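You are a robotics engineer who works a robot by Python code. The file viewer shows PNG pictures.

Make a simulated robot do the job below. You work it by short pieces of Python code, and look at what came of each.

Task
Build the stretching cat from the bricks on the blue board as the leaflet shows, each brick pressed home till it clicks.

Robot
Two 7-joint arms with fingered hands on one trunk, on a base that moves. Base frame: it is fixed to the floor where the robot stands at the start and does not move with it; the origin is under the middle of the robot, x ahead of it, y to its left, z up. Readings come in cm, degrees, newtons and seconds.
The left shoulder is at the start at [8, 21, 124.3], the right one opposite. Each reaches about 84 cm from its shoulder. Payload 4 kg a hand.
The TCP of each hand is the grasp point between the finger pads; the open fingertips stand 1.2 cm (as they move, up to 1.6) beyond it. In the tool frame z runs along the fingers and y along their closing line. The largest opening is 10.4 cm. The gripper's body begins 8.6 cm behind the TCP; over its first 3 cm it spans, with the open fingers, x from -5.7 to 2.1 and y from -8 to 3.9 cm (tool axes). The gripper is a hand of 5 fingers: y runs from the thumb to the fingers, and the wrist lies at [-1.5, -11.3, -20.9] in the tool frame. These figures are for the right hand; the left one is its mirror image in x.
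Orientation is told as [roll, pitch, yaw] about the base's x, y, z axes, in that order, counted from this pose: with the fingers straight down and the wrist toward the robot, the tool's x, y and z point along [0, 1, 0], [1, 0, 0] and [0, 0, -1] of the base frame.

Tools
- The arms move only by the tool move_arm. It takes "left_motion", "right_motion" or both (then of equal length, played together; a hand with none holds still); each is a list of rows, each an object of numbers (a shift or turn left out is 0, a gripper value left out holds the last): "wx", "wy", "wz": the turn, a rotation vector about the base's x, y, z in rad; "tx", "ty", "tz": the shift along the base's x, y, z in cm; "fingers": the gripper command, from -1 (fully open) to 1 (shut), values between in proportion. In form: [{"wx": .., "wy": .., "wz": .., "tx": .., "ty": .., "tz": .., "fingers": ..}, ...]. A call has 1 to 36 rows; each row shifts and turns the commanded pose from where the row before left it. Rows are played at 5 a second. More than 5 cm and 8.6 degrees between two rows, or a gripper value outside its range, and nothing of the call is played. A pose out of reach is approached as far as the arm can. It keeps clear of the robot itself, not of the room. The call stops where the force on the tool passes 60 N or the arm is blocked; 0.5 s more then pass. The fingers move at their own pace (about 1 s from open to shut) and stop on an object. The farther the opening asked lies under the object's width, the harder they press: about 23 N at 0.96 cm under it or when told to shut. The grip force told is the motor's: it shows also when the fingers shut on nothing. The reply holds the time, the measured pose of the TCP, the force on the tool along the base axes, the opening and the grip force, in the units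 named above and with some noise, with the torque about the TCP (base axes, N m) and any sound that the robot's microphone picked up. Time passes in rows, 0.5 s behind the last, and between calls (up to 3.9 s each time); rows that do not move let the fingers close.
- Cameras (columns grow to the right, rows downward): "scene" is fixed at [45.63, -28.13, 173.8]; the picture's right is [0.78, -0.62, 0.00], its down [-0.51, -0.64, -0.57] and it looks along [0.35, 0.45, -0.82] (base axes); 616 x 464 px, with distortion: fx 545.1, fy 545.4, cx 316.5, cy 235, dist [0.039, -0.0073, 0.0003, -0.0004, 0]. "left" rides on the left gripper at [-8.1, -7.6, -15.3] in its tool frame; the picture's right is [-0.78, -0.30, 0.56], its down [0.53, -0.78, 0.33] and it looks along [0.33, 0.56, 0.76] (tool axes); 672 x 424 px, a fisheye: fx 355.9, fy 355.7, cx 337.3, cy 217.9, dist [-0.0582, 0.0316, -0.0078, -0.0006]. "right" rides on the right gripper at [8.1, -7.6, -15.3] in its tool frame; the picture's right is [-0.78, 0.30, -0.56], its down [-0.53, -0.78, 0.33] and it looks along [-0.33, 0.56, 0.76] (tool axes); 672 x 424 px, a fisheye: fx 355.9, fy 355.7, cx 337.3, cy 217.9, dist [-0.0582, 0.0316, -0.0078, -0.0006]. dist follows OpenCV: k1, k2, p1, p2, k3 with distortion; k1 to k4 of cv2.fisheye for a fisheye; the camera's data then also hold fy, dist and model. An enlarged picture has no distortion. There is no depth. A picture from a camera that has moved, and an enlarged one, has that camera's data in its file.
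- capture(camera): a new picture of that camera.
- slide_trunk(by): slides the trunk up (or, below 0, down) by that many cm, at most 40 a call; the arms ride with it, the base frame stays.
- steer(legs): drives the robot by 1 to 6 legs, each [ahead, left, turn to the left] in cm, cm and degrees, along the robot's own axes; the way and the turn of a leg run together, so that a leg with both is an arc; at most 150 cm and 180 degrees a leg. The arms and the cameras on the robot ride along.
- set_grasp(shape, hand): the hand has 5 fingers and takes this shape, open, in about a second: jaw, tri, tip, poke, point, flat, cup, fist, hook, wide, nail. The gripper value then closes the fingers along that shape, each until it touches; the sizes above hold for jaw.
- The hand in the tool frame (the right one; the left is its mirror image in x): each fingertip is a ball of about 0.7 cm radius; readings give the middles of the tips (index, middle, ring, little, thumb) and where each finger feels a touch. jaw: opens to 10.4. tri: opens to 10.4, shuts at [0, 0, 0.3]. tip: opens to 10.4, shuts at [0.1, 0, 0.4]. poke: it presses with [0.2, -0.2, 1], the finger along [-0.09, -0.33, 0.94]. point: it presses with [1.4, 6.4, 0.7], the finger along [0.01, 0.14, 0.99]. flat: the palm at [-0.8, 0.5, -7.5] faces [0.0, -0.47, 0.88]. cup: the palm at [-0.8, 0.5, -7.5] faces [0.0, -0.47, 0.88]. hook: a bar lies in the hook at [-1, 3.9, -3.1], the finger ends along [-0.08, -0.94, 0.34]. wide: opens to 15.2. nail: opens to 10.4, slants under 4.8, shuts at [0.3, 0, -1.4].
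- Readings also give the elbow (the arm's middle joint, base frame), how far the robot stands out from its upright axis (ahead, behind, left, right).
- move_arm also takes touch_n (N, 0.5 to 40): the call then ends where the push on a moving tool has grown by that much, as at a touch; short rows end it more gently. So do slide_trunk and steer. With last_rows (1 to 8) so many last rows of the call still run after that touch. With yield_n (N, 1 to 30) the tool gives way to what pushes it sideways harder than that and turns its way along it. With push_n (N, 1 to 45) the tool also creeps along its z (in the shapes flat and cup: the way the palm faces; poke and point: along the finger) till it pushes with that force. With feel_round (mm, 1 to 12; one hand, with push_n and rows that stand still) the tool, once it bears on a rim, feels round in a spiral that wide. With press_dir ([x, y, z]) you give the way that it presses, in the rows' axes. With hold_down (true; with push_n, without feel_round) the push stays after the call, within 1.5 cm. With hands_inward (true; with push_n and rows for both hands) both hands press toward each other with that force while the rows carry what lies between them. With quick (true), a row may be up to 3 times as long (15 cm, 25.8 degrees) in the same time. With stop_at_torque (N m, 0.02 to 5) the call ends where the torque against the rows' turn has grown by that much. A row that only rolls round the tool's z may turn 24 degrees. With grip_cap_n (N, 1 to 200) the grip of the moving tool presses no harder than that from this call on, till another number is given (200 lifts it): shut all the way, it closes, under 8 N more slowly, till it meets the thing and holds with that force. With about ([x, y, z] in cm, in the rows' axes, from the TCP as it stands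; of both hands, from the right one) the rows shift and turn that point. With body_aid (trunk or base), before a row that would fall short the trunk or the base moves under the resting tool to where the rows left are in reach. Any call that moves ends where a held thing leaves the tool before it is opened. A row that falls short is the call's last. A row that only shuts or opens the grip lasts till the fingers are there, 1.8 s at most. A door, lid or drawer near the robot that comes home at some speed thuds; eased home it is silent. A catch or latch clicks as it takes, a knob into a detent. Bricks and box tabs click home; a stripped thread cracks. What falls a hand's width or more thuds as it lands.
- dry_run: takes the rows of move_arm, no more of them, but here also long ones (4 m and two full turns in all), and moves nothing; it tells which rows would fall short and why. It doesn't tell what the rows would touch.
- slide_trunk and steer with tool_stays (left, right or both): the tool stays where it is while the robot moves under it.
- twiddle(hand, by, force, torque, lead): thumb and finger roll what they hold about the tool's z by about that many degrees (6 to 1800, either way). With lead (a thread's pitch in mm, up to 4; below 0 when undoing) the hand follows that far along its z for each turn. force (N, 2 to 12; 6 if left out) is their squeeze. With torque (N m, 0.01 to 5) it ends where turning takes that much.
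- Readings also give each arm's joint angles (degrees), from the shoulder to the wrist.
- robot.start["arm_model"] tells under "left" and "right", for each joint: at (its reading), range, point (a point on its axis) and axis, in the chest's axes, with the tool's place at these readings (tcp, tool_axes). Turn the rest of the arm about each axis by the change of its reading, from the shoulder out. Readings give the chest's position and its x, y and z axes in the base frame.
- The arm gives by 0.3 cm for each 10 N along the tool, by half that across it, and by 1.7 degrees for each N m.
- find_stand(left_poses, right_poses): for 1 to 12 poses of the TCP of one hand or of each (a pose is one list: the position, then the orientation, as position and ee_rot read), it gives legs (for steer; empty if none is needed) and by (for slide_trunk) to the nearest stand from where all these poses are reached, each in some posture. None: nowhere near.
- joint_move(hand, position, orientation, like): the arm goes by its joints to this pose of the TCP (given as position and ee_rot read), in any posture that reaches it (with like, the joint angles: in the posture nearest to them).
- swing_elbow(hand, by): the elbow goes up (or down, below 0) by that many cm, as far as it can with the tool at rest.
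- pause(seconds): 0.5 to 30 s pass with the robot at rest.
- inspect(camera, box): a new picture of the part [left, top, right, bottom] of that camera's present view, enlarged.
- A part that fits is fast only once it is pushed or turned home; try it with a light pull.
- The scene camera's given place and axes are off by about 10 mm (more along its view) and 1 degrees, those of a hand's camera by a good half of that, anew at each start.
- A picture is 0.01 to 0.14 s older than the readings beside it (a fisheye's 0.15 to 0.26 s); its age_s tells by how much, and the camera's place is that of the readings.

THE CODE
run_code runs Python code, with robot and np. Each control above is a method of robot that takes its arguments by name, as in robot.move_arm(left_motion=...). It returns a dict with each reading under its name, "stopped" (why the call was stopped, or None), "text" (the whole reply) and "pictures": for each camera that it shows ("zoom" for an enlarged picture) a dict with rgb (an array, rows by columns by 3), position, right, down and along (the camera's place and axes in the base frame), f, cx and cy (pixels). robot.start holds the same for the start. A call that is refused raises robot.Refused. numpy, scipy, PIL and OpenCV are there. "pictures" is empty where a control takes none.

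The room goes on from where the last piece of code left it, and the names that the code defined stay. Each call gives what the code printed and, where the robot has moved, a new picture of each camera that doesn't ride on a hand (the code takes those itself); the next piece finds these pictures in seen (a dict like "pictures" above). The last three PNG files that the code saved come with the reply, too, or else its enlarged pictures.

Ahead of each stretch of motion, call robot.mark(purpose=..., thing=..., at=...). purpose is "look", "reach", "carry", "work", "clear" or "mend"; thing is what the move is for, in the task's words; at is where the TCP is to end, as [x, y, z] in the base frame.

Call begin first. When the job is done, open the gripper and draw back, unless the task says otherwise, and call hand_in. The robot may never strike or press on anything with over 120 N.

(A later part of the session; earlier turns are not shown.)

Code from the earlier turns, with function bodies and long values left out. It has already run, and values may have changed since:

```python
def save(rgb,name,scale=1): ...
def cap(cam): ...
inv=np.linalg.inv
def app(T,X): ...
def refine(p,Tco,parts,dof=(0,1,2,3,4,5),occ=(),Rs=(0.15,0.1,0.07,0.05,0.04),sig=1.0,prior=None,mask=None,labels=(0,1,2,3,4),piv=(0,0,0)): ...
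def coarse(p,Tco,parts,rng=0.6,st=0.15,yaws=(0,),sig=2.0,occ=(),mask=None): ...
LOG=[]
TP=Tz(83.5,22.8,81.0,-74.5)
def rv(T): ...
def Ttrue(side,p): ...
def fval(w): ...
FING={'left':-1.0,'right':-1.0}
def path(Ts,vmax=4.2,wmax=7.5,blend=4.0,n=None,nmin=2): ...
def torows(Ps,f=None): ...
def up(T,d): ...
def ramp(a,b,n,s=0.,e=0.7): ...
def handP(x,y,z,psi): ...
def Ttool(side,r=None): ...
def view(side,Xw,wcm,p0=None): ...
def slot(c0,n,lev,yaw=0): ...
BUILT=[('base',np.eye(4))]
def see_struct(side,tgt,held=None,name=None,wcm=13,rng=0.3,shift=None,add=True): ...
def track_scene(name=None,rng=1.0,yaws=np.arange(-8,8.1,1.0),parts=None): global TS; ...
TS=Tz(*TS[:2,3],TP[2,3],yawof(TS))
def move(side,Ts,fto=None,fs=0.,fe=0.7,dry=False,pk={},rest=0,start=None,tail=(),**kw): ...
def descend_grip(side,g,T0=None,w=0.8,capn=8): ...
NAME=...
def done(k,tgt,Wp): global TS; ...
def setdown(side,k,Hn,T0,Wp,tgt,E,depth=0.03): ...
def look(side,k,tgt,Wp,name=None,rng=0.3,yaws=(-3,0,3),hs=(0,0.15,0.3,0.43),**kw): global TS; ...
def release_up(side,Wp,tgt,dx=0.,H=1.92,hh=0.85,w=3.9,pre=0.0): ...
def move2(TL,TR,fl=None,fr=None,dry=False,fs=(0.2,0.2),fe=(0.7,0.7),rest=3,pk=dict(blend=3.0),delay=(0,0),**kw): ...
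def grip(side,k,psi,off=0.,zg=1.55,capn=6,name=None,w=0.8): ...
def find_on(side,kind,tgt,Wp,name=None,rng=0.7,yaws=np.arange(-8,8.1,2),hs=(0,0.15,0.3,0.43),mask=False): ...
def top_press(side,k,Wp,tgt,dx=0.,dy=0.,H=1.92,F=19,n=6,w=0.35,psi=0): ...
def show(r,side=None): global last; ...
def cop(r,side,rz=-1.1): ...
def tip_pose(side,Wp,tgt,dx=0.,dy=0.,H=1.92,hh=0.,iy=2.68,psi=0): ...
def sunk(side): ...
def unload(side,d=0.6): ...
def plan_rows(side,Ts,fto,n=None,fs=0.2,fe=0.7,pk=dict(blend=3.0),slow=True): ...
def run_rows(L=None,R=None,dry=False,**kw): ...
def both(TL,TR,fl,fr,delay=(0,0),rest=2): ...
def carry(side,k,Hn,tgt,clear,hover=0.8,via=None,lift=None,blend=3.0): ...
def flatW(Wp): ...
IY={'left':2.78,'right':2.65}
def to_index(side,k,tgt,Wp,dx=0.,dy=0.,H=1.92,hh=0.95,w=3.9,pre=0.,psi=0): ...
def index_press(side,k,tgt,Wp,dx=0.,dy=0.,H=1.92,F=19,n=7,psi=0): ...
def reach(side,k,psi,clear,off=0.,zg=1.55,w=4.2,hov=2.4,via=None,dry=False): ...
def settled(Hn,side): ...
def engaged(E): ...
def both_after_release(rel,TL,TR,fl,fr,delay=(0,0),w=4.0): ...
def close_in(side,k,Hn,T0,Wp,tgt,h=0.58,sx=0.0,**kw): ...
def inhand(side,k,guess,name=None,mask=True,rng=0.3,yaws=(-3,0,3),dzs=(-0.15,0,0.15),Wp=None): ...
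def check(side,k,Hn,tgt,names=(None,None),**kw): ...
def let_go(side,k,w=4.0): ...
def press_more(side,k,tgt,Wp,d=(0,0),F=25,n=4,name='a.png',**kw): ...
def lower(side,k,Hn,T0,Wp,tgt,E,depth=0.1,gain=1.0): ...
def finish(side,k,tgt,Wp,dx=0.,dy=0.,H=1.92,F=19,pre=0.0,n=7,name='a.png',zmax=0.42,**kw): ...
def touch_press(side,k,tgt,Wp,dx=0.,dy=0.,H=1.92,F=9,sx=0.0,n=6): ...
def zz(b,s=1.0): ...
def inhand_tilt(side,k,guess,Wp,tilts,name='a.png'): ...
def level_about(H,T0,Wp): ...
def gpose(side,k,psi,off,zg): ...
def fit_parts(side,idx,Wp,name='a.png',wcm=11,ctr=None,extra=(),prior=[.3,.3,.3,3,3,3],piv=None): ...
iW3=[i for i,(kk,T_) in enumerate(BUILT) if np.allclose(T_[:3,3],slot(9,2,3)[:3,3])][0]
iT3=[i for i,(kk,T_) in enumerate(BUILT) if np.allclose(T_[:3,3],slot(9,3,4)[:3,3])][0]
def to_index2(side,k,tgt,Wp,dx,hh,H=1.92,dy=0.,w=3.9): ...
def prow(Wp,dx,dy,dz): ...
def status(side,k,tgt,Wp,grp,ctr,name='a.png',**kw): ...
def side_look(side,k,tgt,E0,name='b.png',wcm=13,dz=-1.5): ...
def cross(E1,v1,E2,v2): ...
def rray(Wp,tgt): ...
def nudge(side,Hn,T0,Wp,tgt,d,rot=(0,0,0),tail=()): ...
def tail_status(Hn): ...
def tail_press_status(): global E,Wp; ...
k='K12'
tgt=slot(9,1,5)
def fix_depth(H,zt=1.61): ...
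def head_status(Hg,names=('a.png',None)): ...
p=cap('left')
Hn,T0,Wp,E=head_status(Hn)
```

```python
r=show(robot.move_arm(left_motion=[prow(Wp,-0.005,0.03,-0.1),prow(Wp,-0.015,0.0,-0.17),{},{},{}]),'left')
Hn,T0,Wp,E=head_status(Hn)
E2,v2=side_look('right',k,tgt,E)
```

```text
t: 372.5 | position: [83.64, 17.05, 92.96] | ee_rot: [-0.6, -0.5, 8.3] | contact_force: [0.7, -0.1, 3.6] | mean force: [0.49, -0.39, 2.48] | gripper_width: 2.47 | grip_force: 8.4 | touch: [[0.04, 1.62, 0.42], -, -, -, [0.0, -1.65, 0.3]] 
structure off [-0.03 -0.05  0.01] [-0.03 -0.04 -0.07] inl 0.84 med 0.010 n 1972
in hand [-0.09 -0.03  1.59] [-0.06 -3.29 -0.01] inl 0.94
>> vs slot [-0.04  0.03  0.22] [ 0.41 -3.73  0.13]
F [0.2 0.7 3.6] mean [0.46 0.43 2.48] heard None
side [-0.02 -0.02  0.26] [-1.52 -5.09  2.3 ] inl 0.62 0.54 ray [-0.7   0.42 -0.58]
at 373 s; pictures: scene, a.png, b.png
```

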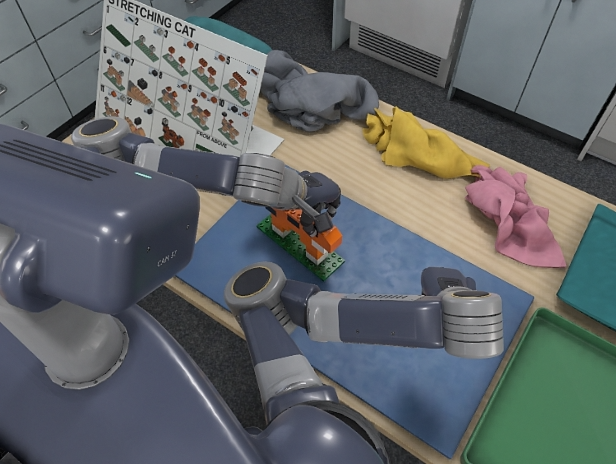

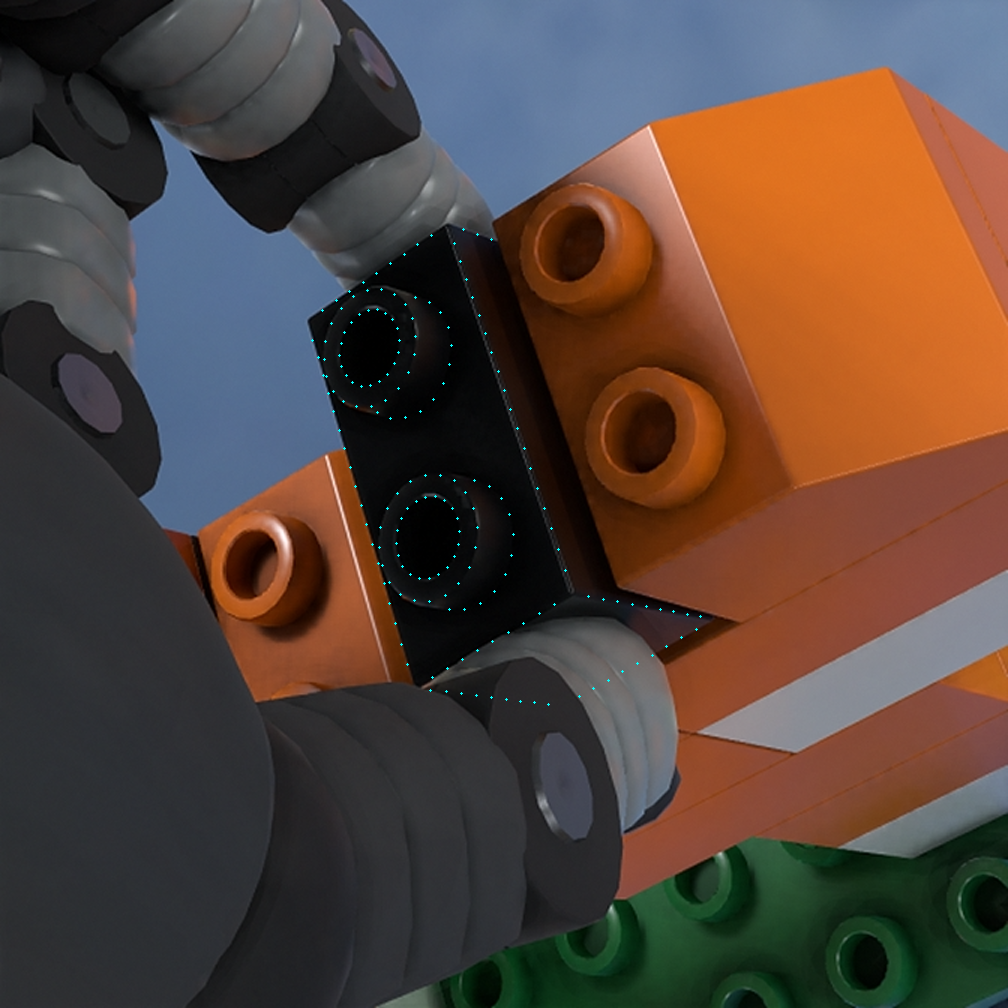

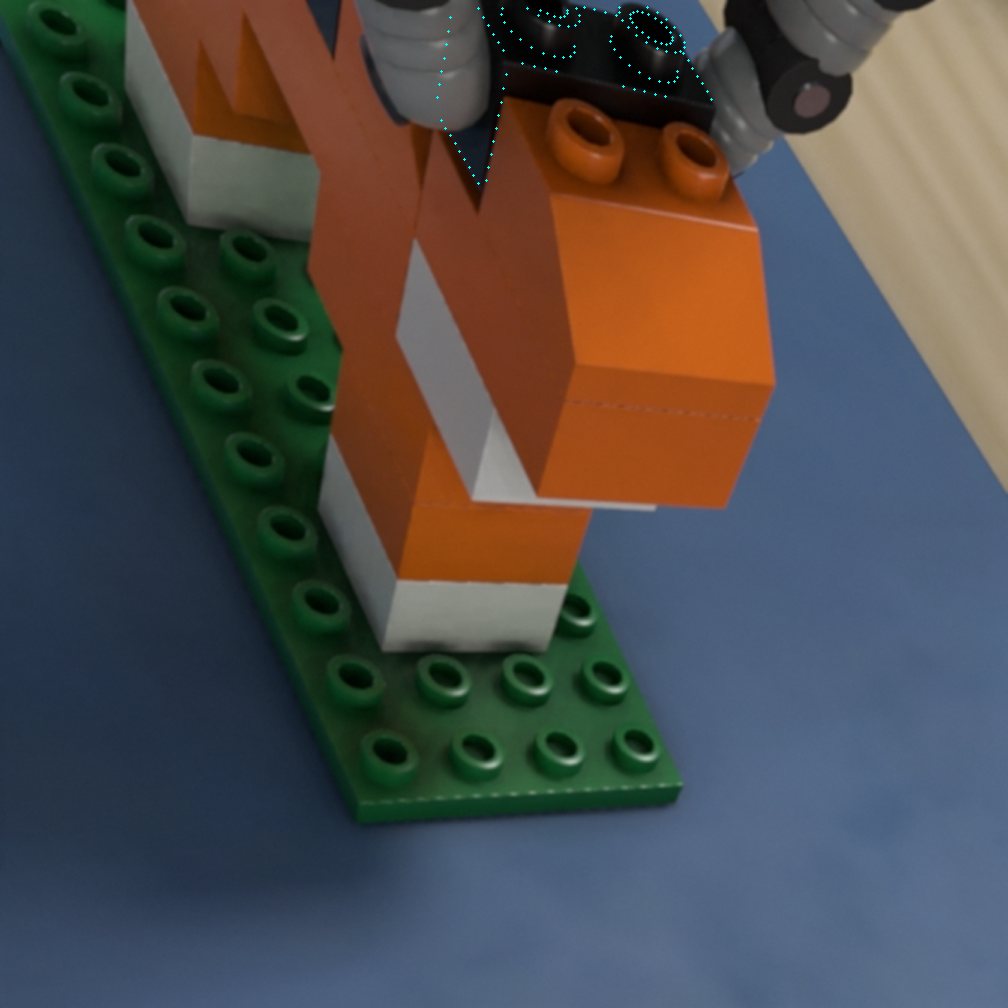

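```python
r=show(robot.move_arm(left_motion=[prow(Wp,0.02,0.0,-0.2),prow(Wp,0.01,0.0,-0.2),{},{},{}]),'left')
Hn,T0,Wp,E=head_status(Hn)
E2,v2=side_look('right',k,tgt,E)
```

```text
t: 373.6 | position: [83.72, 17.01, 92.71] | ee_rot: [-0.5, -0.7, 8.4] | contact_force: [-0.7, -0.6, 6.2] | mean force: [-1.0, -0.33, 5.06] | gripper_width: 2.5 | grip_force: 7.8 | touch: [[0.02, 1.56, 0.38], -, -, -, [0.04, -1.61, 0.35]] 
structure off [-0.03 -0.02 -0.1 ] [-0.04  0.05  0.09] inl 0.86 med 0.010 n 1927
in hand [-0.01  0.03  1.6 ] [ 0.89 -0.98 -0.67] inl 0.87
>> vs slot [-0.06  0.11 -0.09] [ 1.48 -1.42 -0.52]
F [ 0.5 -0.8  6.2] mean [ 0.18 -1.04  5.06] heard None
side [-0.17  0.09 -0.1 ] [0.7  1.13 0.86] inl 0.61 0.43 ray [-0.7   0.42 -0.58]
at 374 s; pictures: scene, a.png, b.png
```

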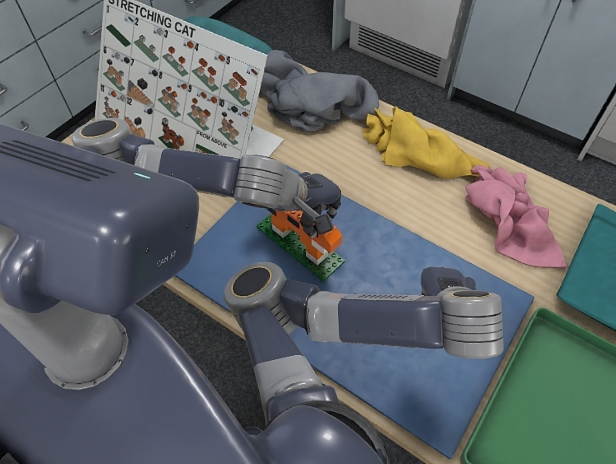

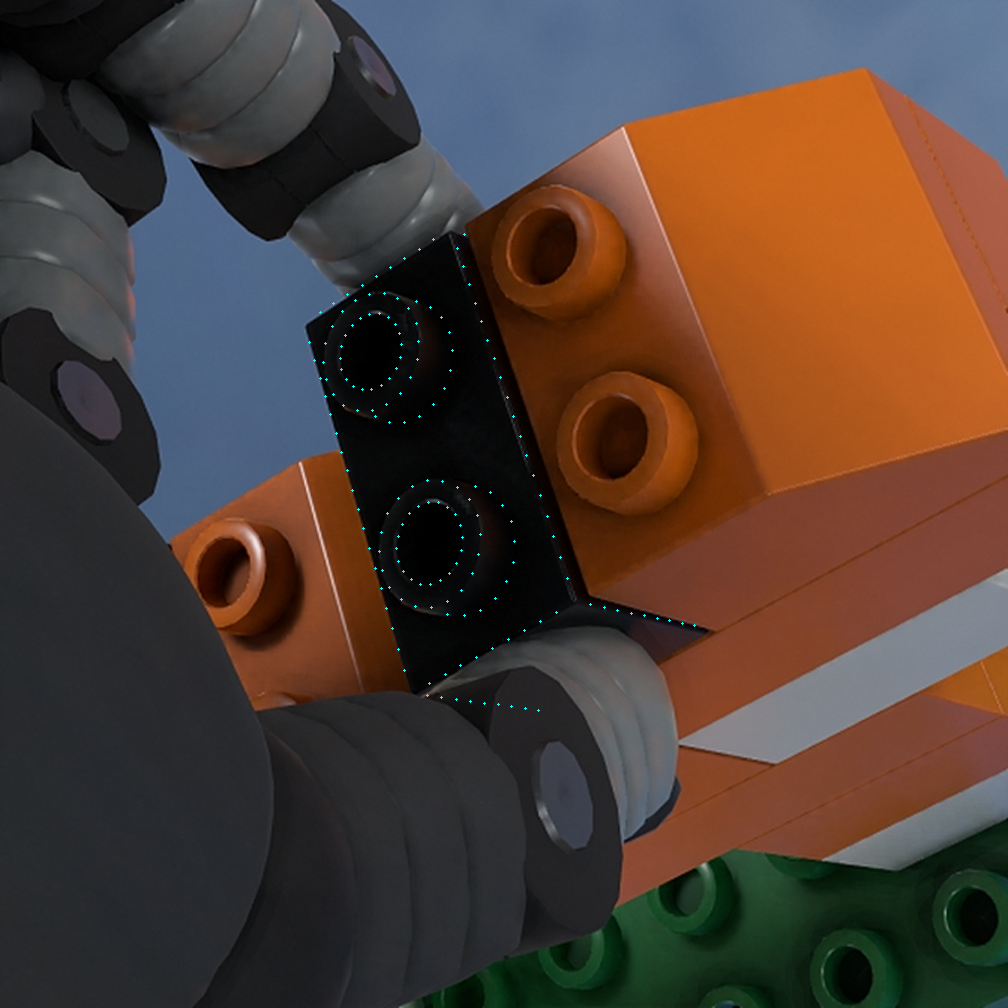

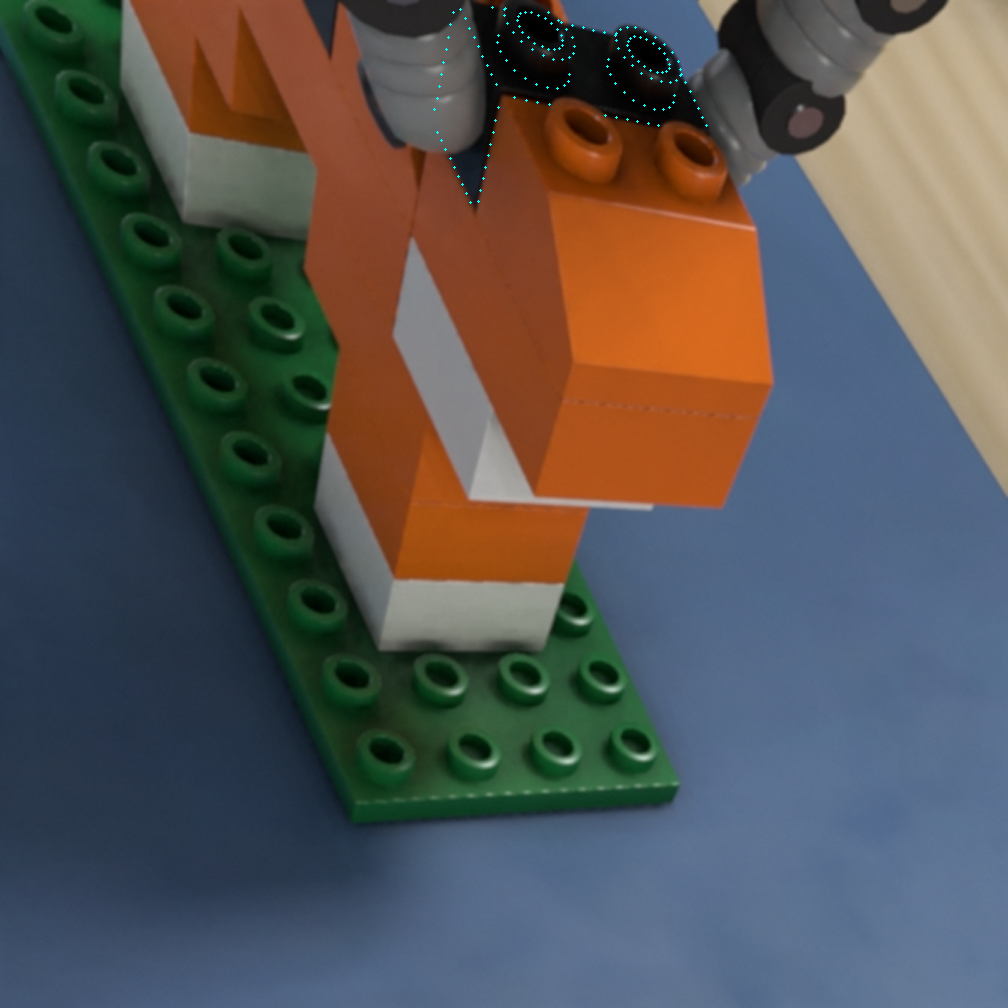

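```python
r=show(robot.move_arm(left_motion=[prow(Wp,0.015,-0.025,-0.17),{},{},{}]),'left')
Hn[2,3]=1.5
Hn,T0,Wp,E=head_status(Hn)
D=fit_parts('left',[iW3,iT3,17],Wp,name='b.png',ctr=(6.0,0,8),extra=[('12',tgt)])
```

```text
t: 374.5 | position: [83.72, 16.96, 92.66] | ee_rot: [-0.5, -0.7, 8.4] | contact_force: [-0.4, 1.9, 6.4] | mean force: [-0.47, 0.31, 6.62] | gripper_width: 2.51 | grip_force: 8.0 | touch: [[0.01, 1.56, 0.45], -, -, -, [-0.06, -1.6, 0.27]] | heard: click 
structure off [-0.04 -0.09 -0.01] [0.03 0.08 0.06] inl 0.86 med 0.009 n 1912
in hand [-0.01 -0.03  1.52] [ 0.09  0.05 -0.35] inl 0.91
>> vs slot [-0.    0.04 -0.03] [ 0.69 -0.39 -0.15]
F [-1.9 -0.1  6.4] mean [-0.37 -0.42  6.62] heard click
group [9, 14, 17] shift at its base [-0.01  0.01 -0.03] rot [ 0.05 -0.05  0.06] inl 0.86 0.97
at 375 s; pictures: scene, a.png, b.png
```

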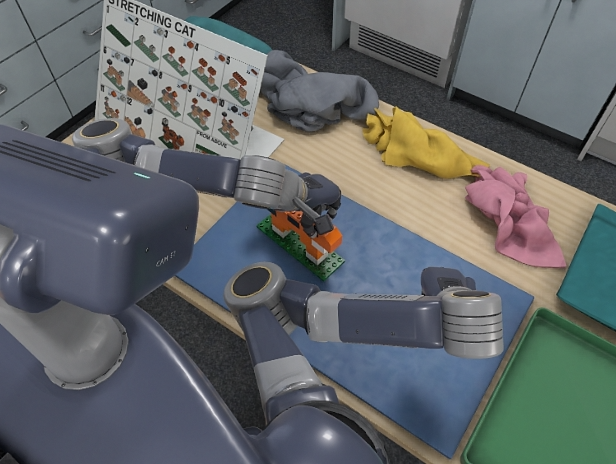

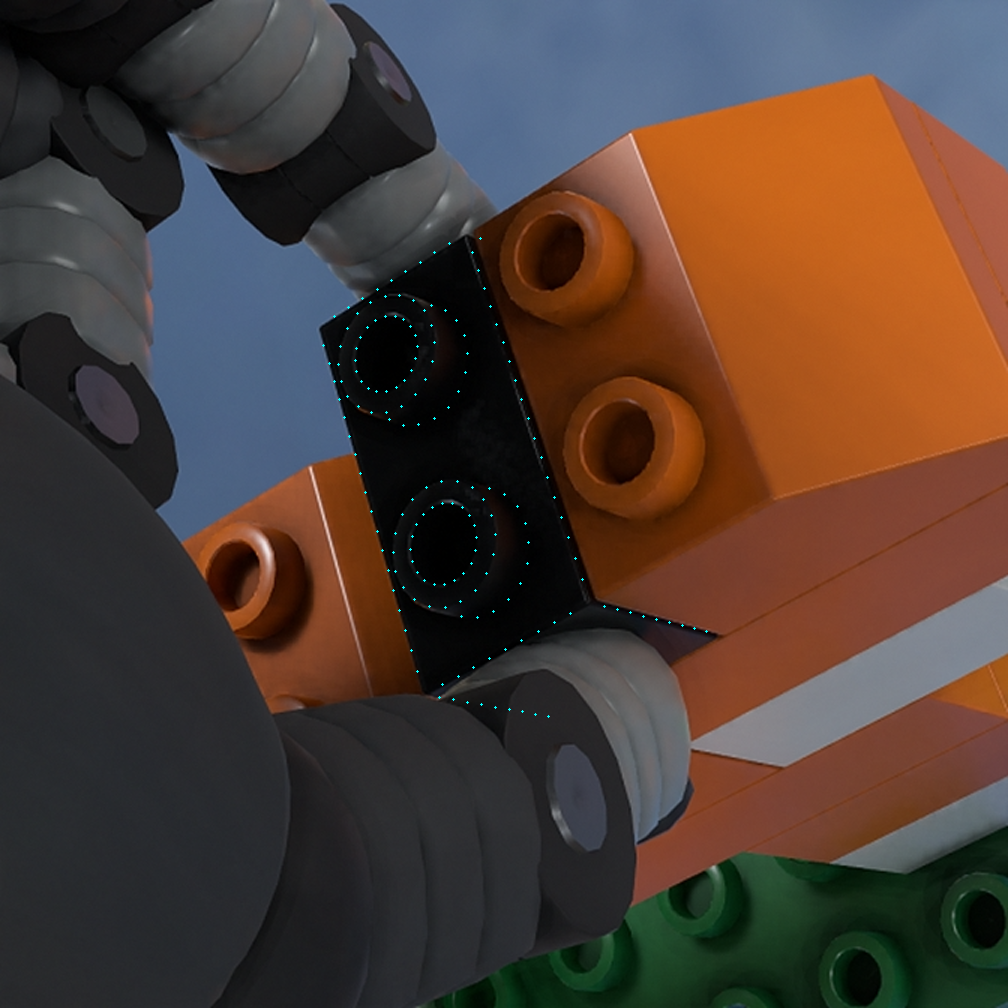

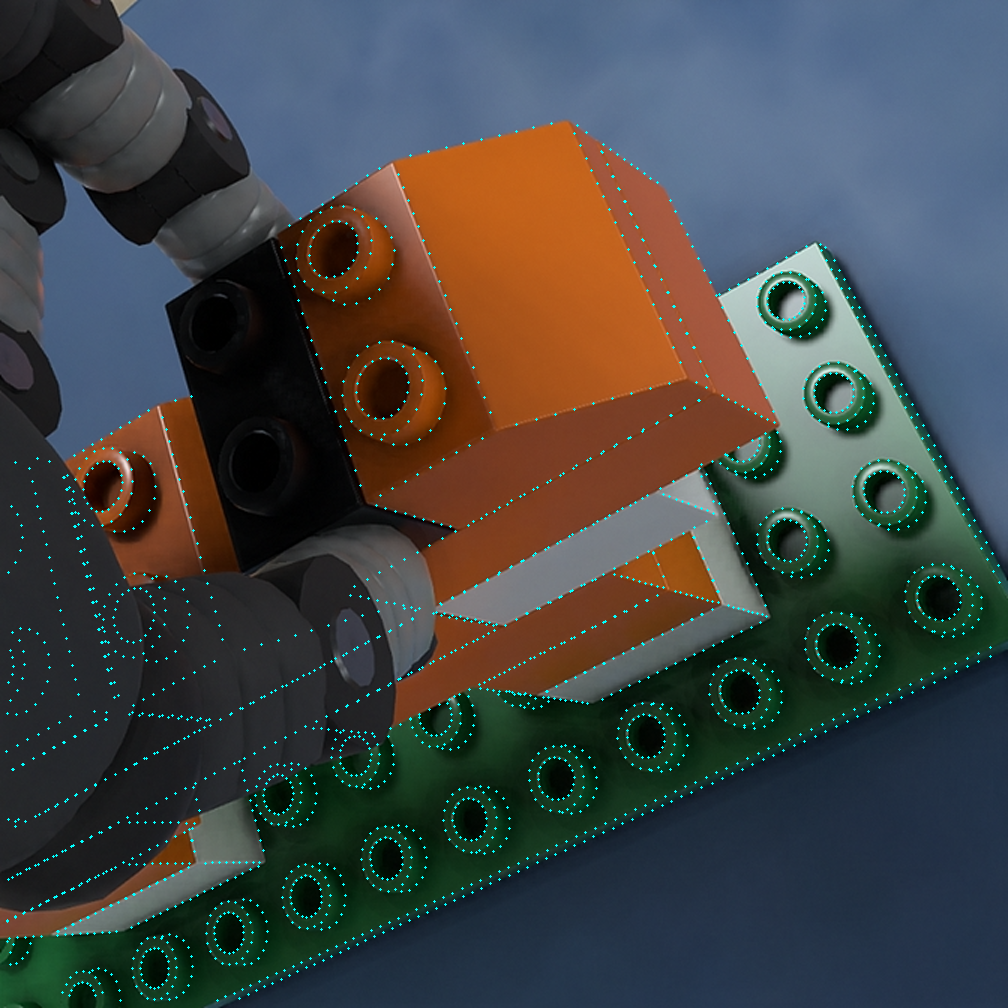

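```python
done(k,tgt,Wp)
T0,C0=sunk('left')
Ps=path([C0,up(T0,5.5),handP(-2,-11,18,-12),handP(-26,-13,16,-30)],blend=3.0);n=len(Ps)-1
f=[fval(4.4)]*3+list(np.linspace(fval(4.4),-1,n-3))
L=[{'fingers':fval(4.4)}]+torows(Ps,f)+[{}]*3
R=[{}]*4+[{'fingers':float(x)} for x in np.linspace(FING['right'],-1,n-3)]+[{}]*3
print(len(L),len(R))
if run_rows(L,R,dry=True):
    robot.mark(purpose='clear',thing='stretching cat',at=list(Ps[-1][:3,3]))
    run_rows(L,R)
    track_scene('a.png')
print([(r['t'],r.get('heard')) for r in LOG if r.get('heard')])
```

```text
16 16
every row is in reach
t: 379.8 | left_position: [64.69, 44.2, 96.88] | left_ee_rot: [0.1, 0.3, -14.4] | left_contact_force: [0.0, -0.6, 0.6] | left_mean force: [-0.25, 0.12, 0.3] | left_gripper_width: 10.0 | left_grip_force: 0.1 | right_position: [84.35, -8.53, 95.69] | right_ee_rot: [0.0, 0.0, 45.5] | right_contact_force: [-0.6, 0.8, 0.0] | right_mean force: [0.14, 0.3, -0.11] | right_gripper_width: 9.85 | right_grip_force: 0.0 | heard: pop, click, pop 
plate moved [0.02 0.01] -0.0 | from start [-0.23 -1.19] -7.2 inl 0.86
[(39.9, 'click'), (80.2, 'click'), (93.7, 'click'), (120.3, 'click'), (135.2, 'click'), (150.2, 'click'), (165.5, 'click'), (174.2, 'click'), (188.8, 'click'), (205.9, 'click'), (224.2, 'click'), (242.4, 'click'), (259.3, 'click'), (277.2, 'click'), (289.0, 'click'), (320.2, 'click'), (334.9, 'pop, click'), (341.8, 'click'), (364.4, 'click'), (374.5, 'click'), (379.8, 'pop, click, pop')]
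at 380 s; pictures: scene, a.png
```

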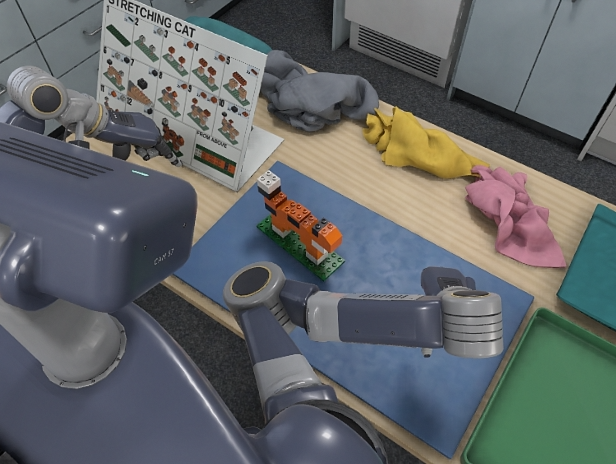

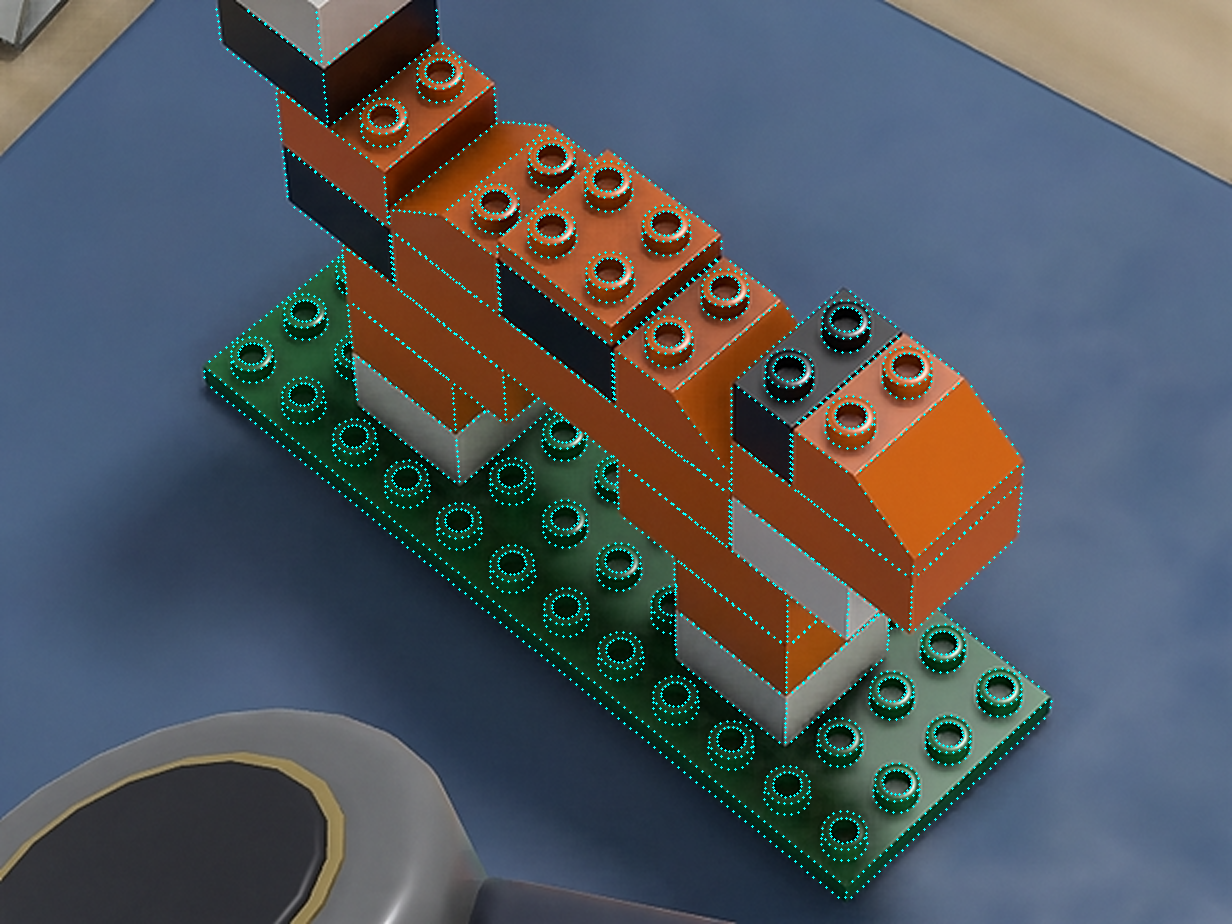

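```python
def fit_each(side,ctr,wcm,idxs,name=None,scale=1.5):
    z=view(side,app(TS,ctr),wcm);T=inv(Ttrue(side,z))@TS
    T=coarse(z,T,BUILT,rng=0.6,st=0.05,sig=2.0)[0]
    T,i1=refine(z,T,BUILT,Rs=(0.15,0.1,0.07,0.05,0.04),prior=[.3,.3,.2,.5,.5,1],piv=np.array(ctr,float))
    print(side,'all inl %.2f'%i1['inl'])
    for idx in idxs:
        grp=[BUILT[i] for i in idx];rest=[b for i,b in enumerate(BUILT) if i not in idx];p=grp[0][1][:3,3]
        try:
            T2,i2=refine(z,T,grp,Rs=(0.1,0.07,0.05,0.04),prior=[.05,.05,.1,3,3,1],occ=rest,piv=p)
            D=inv(T)@T2;print('  ',idx,'shift',app(D,p)-p,'rot',rv(D),'inl %.2f n %d'%(i2['inl'],i2['n']))
        except Exception as e: print('  ',idx,'no fit',e)
    if name: save(z['rgb'],name,scale)
print([(i,kk,T_[:3,3].round(1).tolist()) for i,(kk,T_) in enumerate(BUILT) if i>=14])
fit_each('scene',(5.5,0,9),14,[[19],[9,14,17],[17],[16],[11]],'a.png',2)
fit_each('right',(6,0,9),11,[[19],[9,14,17],[17]],'b.png',1.5)
fit_each('left',(-3,0,9),20,[[19],[9,14,17],[8,13,15,18],[15,18],[18]],'c.png',1.6)
```

```text
[(14, '23', [7.2, 0.0, 8.3]), (15, '22', [-8.0, 0.0, 10.2]), (16, 'pl', [0.0, 0.0, 10.2]), (17, 'sl', [8.0, 0.0, 10.2]), (18, '22', [-8.0, 0.0, 12.2]), (19, '12', [5.6, 0.0, 10.2])]
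scene all inl 0.83
   [19] shift [ 0.01  0.02 -0.04] rot [ 0.01 -0.72  0.5 ] inl 0.91 n 185
   [9, 14, 17] shift [-0.06  0.06 -0.1 ] rot [ 0.06  0.17 -0.02] inl 0.82 n 419
   [17] shift [-0.02  0.02 -0.06] rot [-0.21  0.06  0.09] inl 0.83 n 243
   [16] shift [-0.04  0.03 -0.06] rot [0.03 0.02 0.1 ] inl 0.94 n 322
   [11] shift [-0.    0.   -0.01] rot [-0.02  0.07 -0.02] inl 0.84 n 199
right all inl 0.60
   [19] shift [-0.1   0.07 -0.08] rot [0.46 0.29 0.38] inl 0.70 n 139
   [9, 14, 17] shift [-0.08  0.04 -0.03] rot [0.18 0.37 0.08] inl 0.67 n 421
   [17] shift [-0.05  0.02 -0.03] rot [0.2  0.49 0.2 ] inl 0.69 n 232
left all inl 0.80
<string>:79: RuntimeWarning: Mean of empty slice.
numpy/_core/_methods.py:136: RuntimeWarning: invalid value encountered in divide
  ret = um.true_divide(
   [19] no fit OpenCV(4.12.0) /io/opencv/modules/imgproc/src/imgwarp.cpp:1703: error: (-215:Assertion failed) !_map1.empty() in function 'remap'

   [9, 14, 17] shift [0.01 0.   0.01] rot [ 0.09  0.24 -0.08] inl 1.00 n 52
   [8, 13, 15, 18] shift [0.01 0.04 0.01] rot [ 0.52  0.61 -0.32] inl 0.93 n 659
   [15, 18] shift [0.06 0.04 0.02] rot [ 0.74  0.56 -0.21] inl 0.96 n 432
   [18] shift [ 0.08 -0.    0.03] rot [ 0.66  0.4  -0.23] inl 0.95 n 333
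at 380 s; pictures: a.png, b.png, c.png
```

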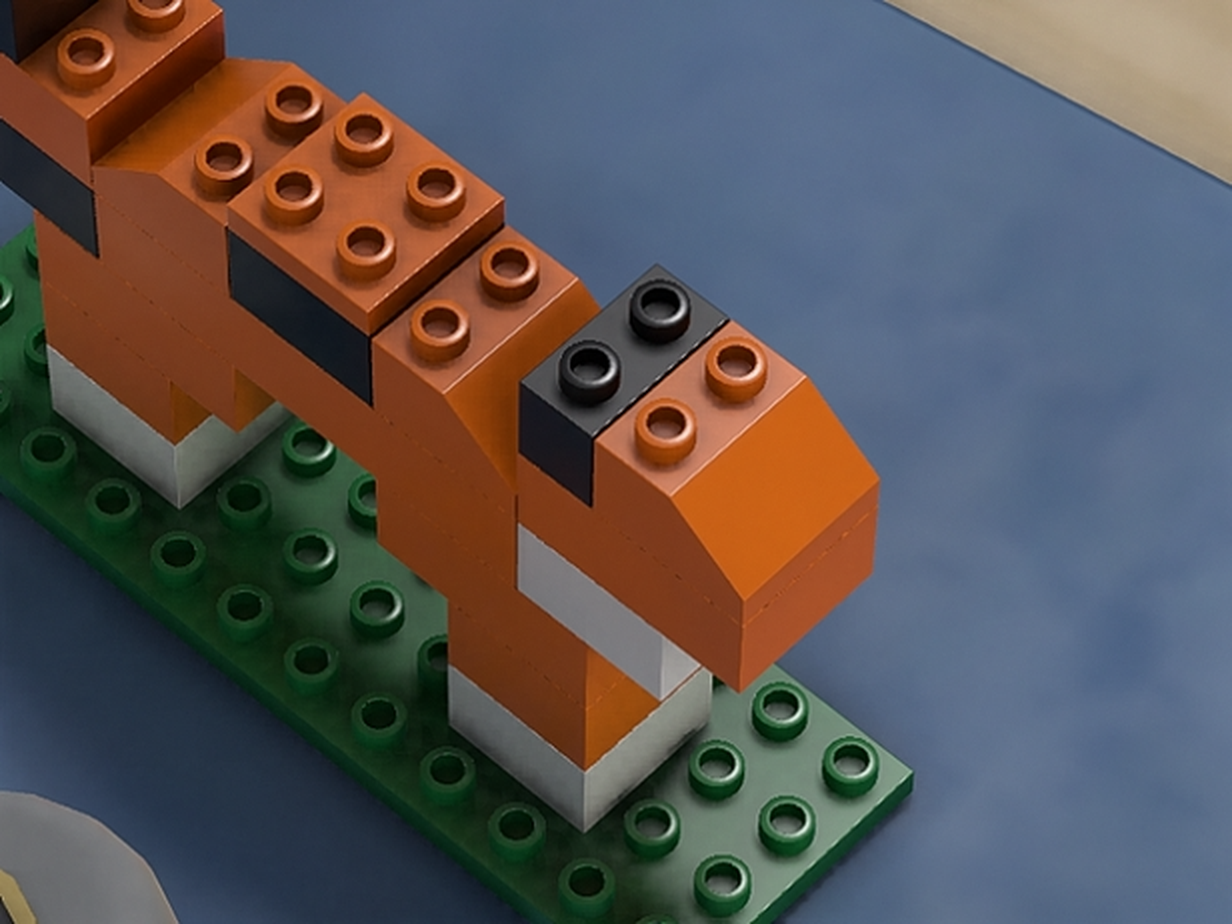

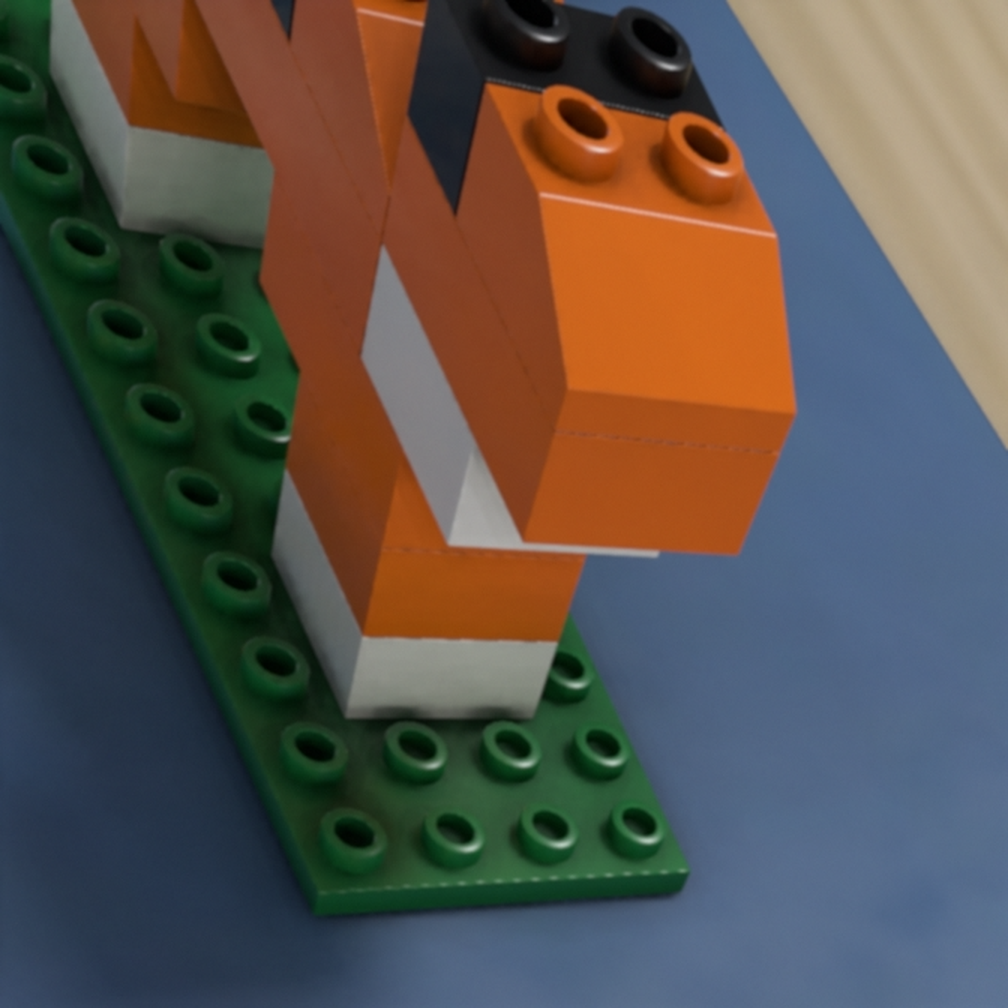

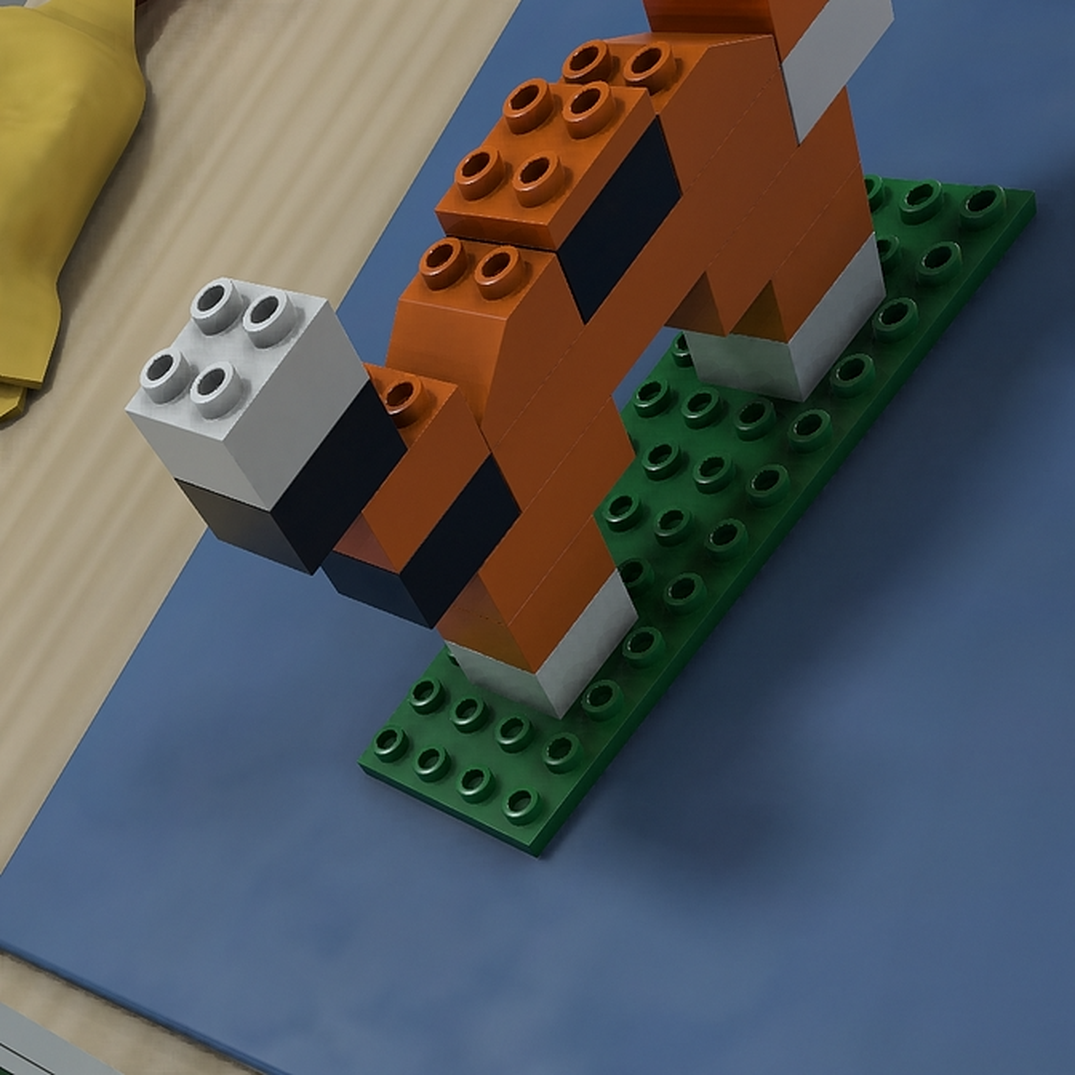

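```python
fit_parts('left',[8,13,15,18],TS,name=None,ctr=(-5,0,9),wcm=14)
fit_parts('left',[15,18],TS,name=None,ctr=(-6,0,10),wcm=12)
fit_each('scene',(-6,0,9.5),15,[[8,13,15,18],[15,18],[18]],'a.png',2)
z=view('left',app(TS,[-6,-1.6,8.5]),7);save(z['rgb'],'b.png',1.5)
z=view('left',app(TS,[4,-1.6,6]),7);save(z['rgb'],'c.png',1.5)
print(last['text'][-300:])
```

```text
group [8, 13, 15, 18] shift at its base [0.03 0.05 0.02] rot [ 0.44  0.72 -0.28] inl 0.87 0.93
group [15, 18] shift at its base [0.06 0.03 0.04] rot [ 0.68  0.65 -0.19] inl 0.80 0.97
scene all inl 0.85
   [8, 13, 15, 18] shift [ 0.03 -0.03  0.14] rot [ 0.55  0.69 -0.24] inl 0.93 n 688
   [15, 18] shift [ 0.03 -0.02  0.1 ] rot [ 0.6   0.88 -0.25] inl 0.94 n 442
   [18] shift [ 0.05 -0.04  0.1 ] rot [ 0.64  0.9  -0.22] inl 0.92 n 343
ool's z of: [240.0, -90.0]
trunk travel left (down, up): [-53.0, 31.0]
robot x, y, heading: [39.55, -2.14, 15.3]
stands out: [47.7, 27.0, 53.7, 30.9]
chest position: [39.67, -1.94, 115.66]
chest axes: [[0.9637, 0.267, -0.0017], [-0.267, 0.9637, -0.0014], [0.0013, 0.0018, 1.0]]
heard: pop, click, pop
at 380 s; pictures: a.png, b.png, c.png
```

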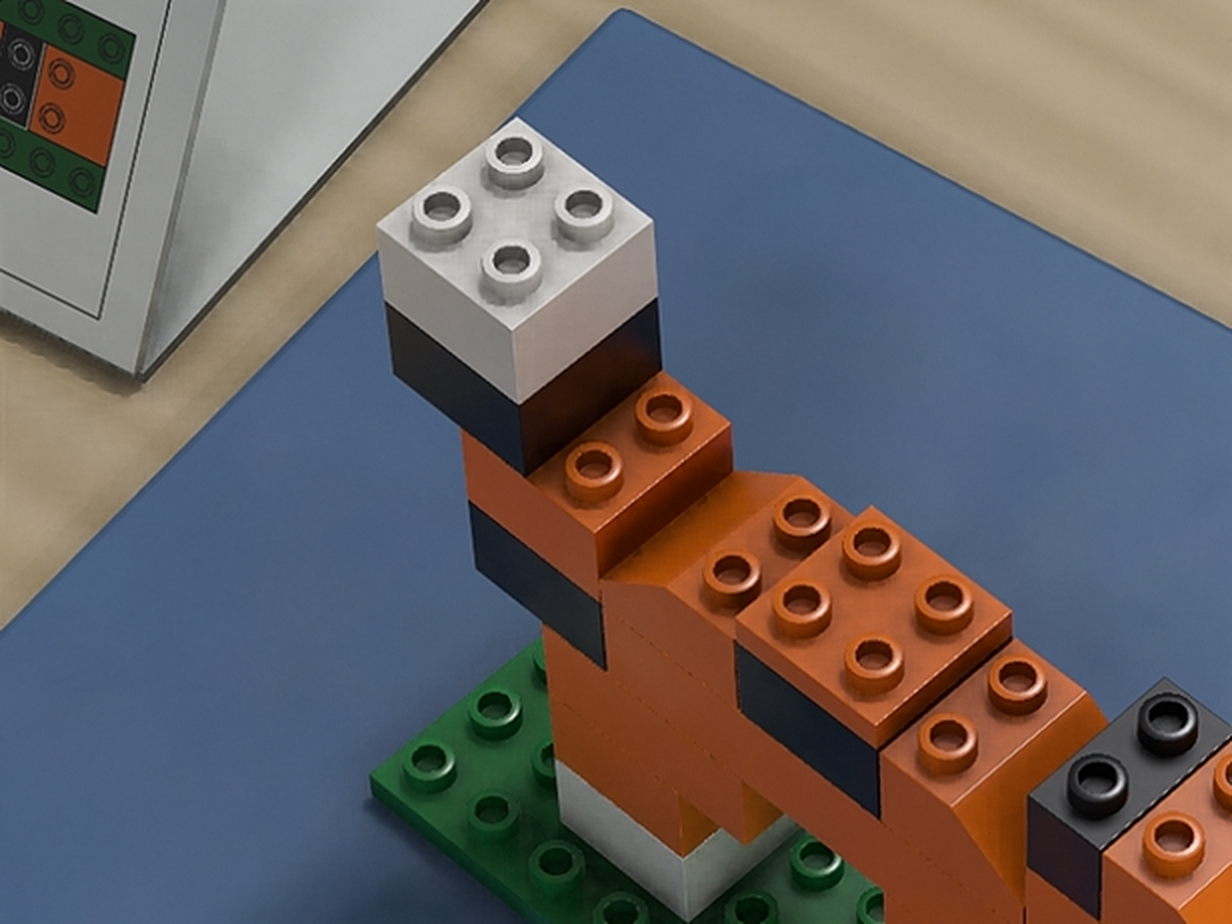

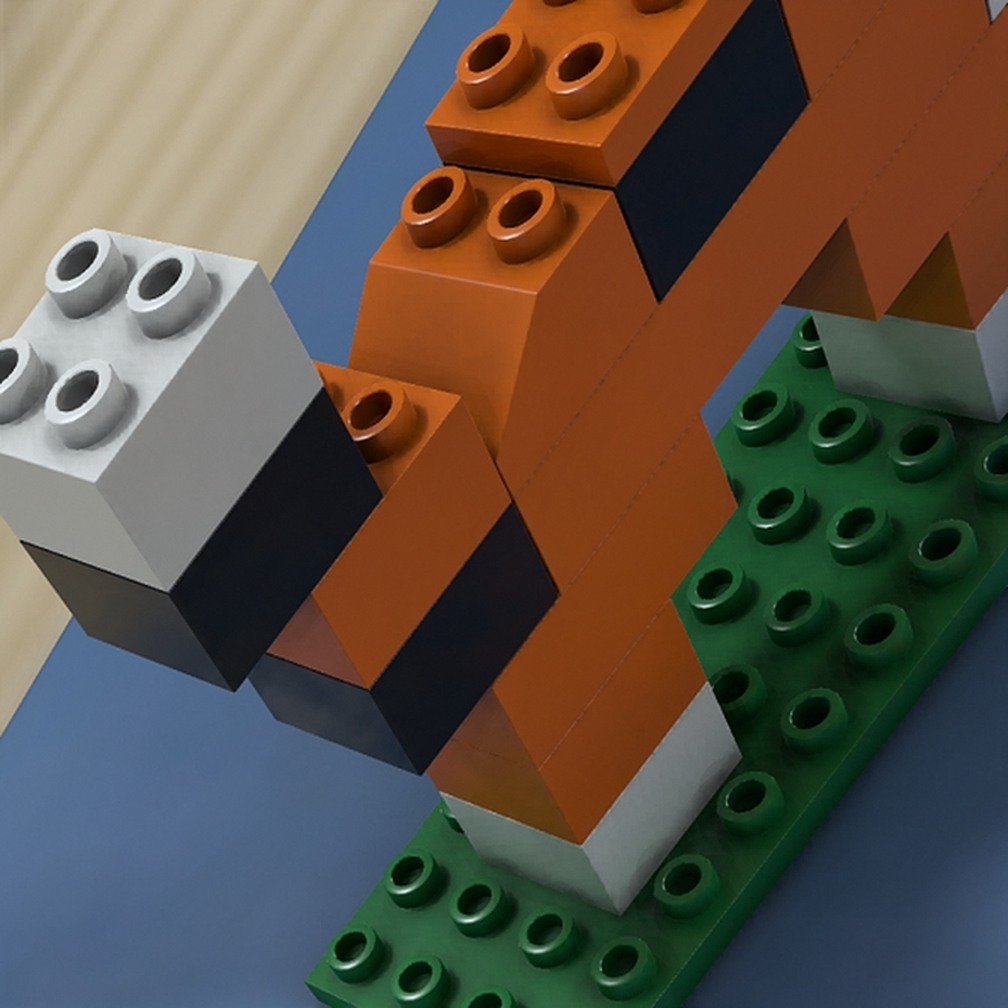

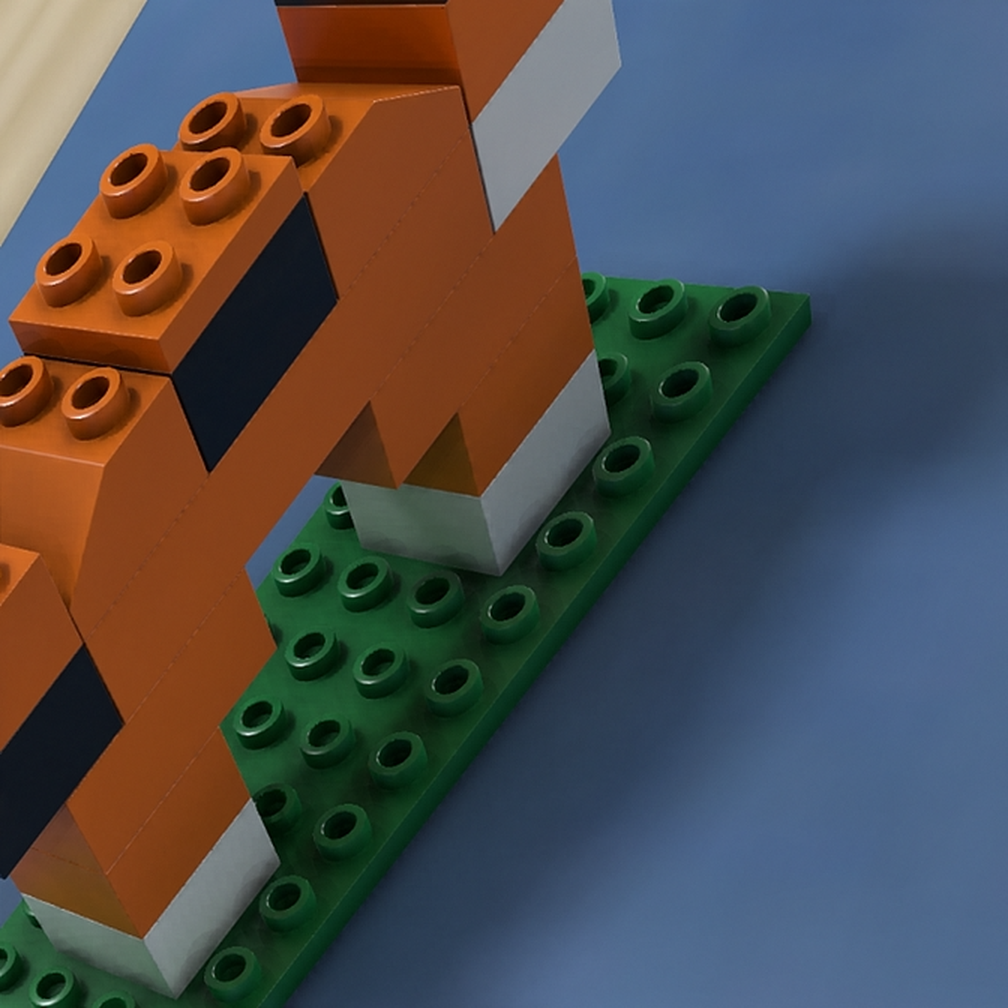

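```python
k='K12';tgt=slot(9,1,5)
tp=tip_pose('right',TS,tgt,dx=0.0,dy=0.05,H=1.92,hh=0.8,iy=IY['right'])
Ps=path([Ttool('right'),up(tp,2.5),up(tp,0.3)],blend=3.0)+[tp]
rows=torows(Ps,ramp(FING['right'],fval(3.9),len(Ps)-1,0.0,0.6))+[{}]*3
if run_rows(R=rows,dry=True):
    robot.mark(purpose='mend',thing=NAME[k],at=list(up(tp,-1.0)[:3,3]))
    run_rows(R=rows)
    Wp,z,T,info=see_struct('right',tgt,None,'a.png',rng=0.6,shift=-1.5)
    tipc=app(inv(Wp@tgt)@Ttool('right'),np.array(last['right_fingertips'])[0]);print('tip centre from brick bottom',tipc)
    print(app(inv(TP),np.array(last['right_elbow'])))
    fit_parts('right',[9,14,17,19],Wp,name=None,ctr=(4.5,0,8))
    fit_parts('right',[19],Wp,name=None,ctr=(5.0,0,10),wcm=9)
```

```text
every row is in reach
t: 382.4 | position: [81.02, 16.57, 95.52] | ee_rot: [0.0, 0.1, 8.2] | contact_force: [-0.1, 0.2, 0.3] | mean force: [-0.22, -0.05, 0.11] | gripper_width: 3.96 | grip_force: 0.1 
structure off [0.02 0.09 0.08] [-0.09  0.02  0.09] inl 0.70 med 0.013 n 2326
tip centre from brick bottom [ 0.01 -0.09  3.93]
[  4.83 -43.97  24.28]
group [9, 14, 17, 19] shift at its base [ 0.07  0.05 -0.09] rot [ 0.04 -0.1   0.02] inl 0.76 0.89
group [19] shift at its base [ 0.06  0.05 -0.09] rot [ 0.24 -0.11  0.04] inl 0.87 0.91
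at 382 s; pictures: scene, a.png
```

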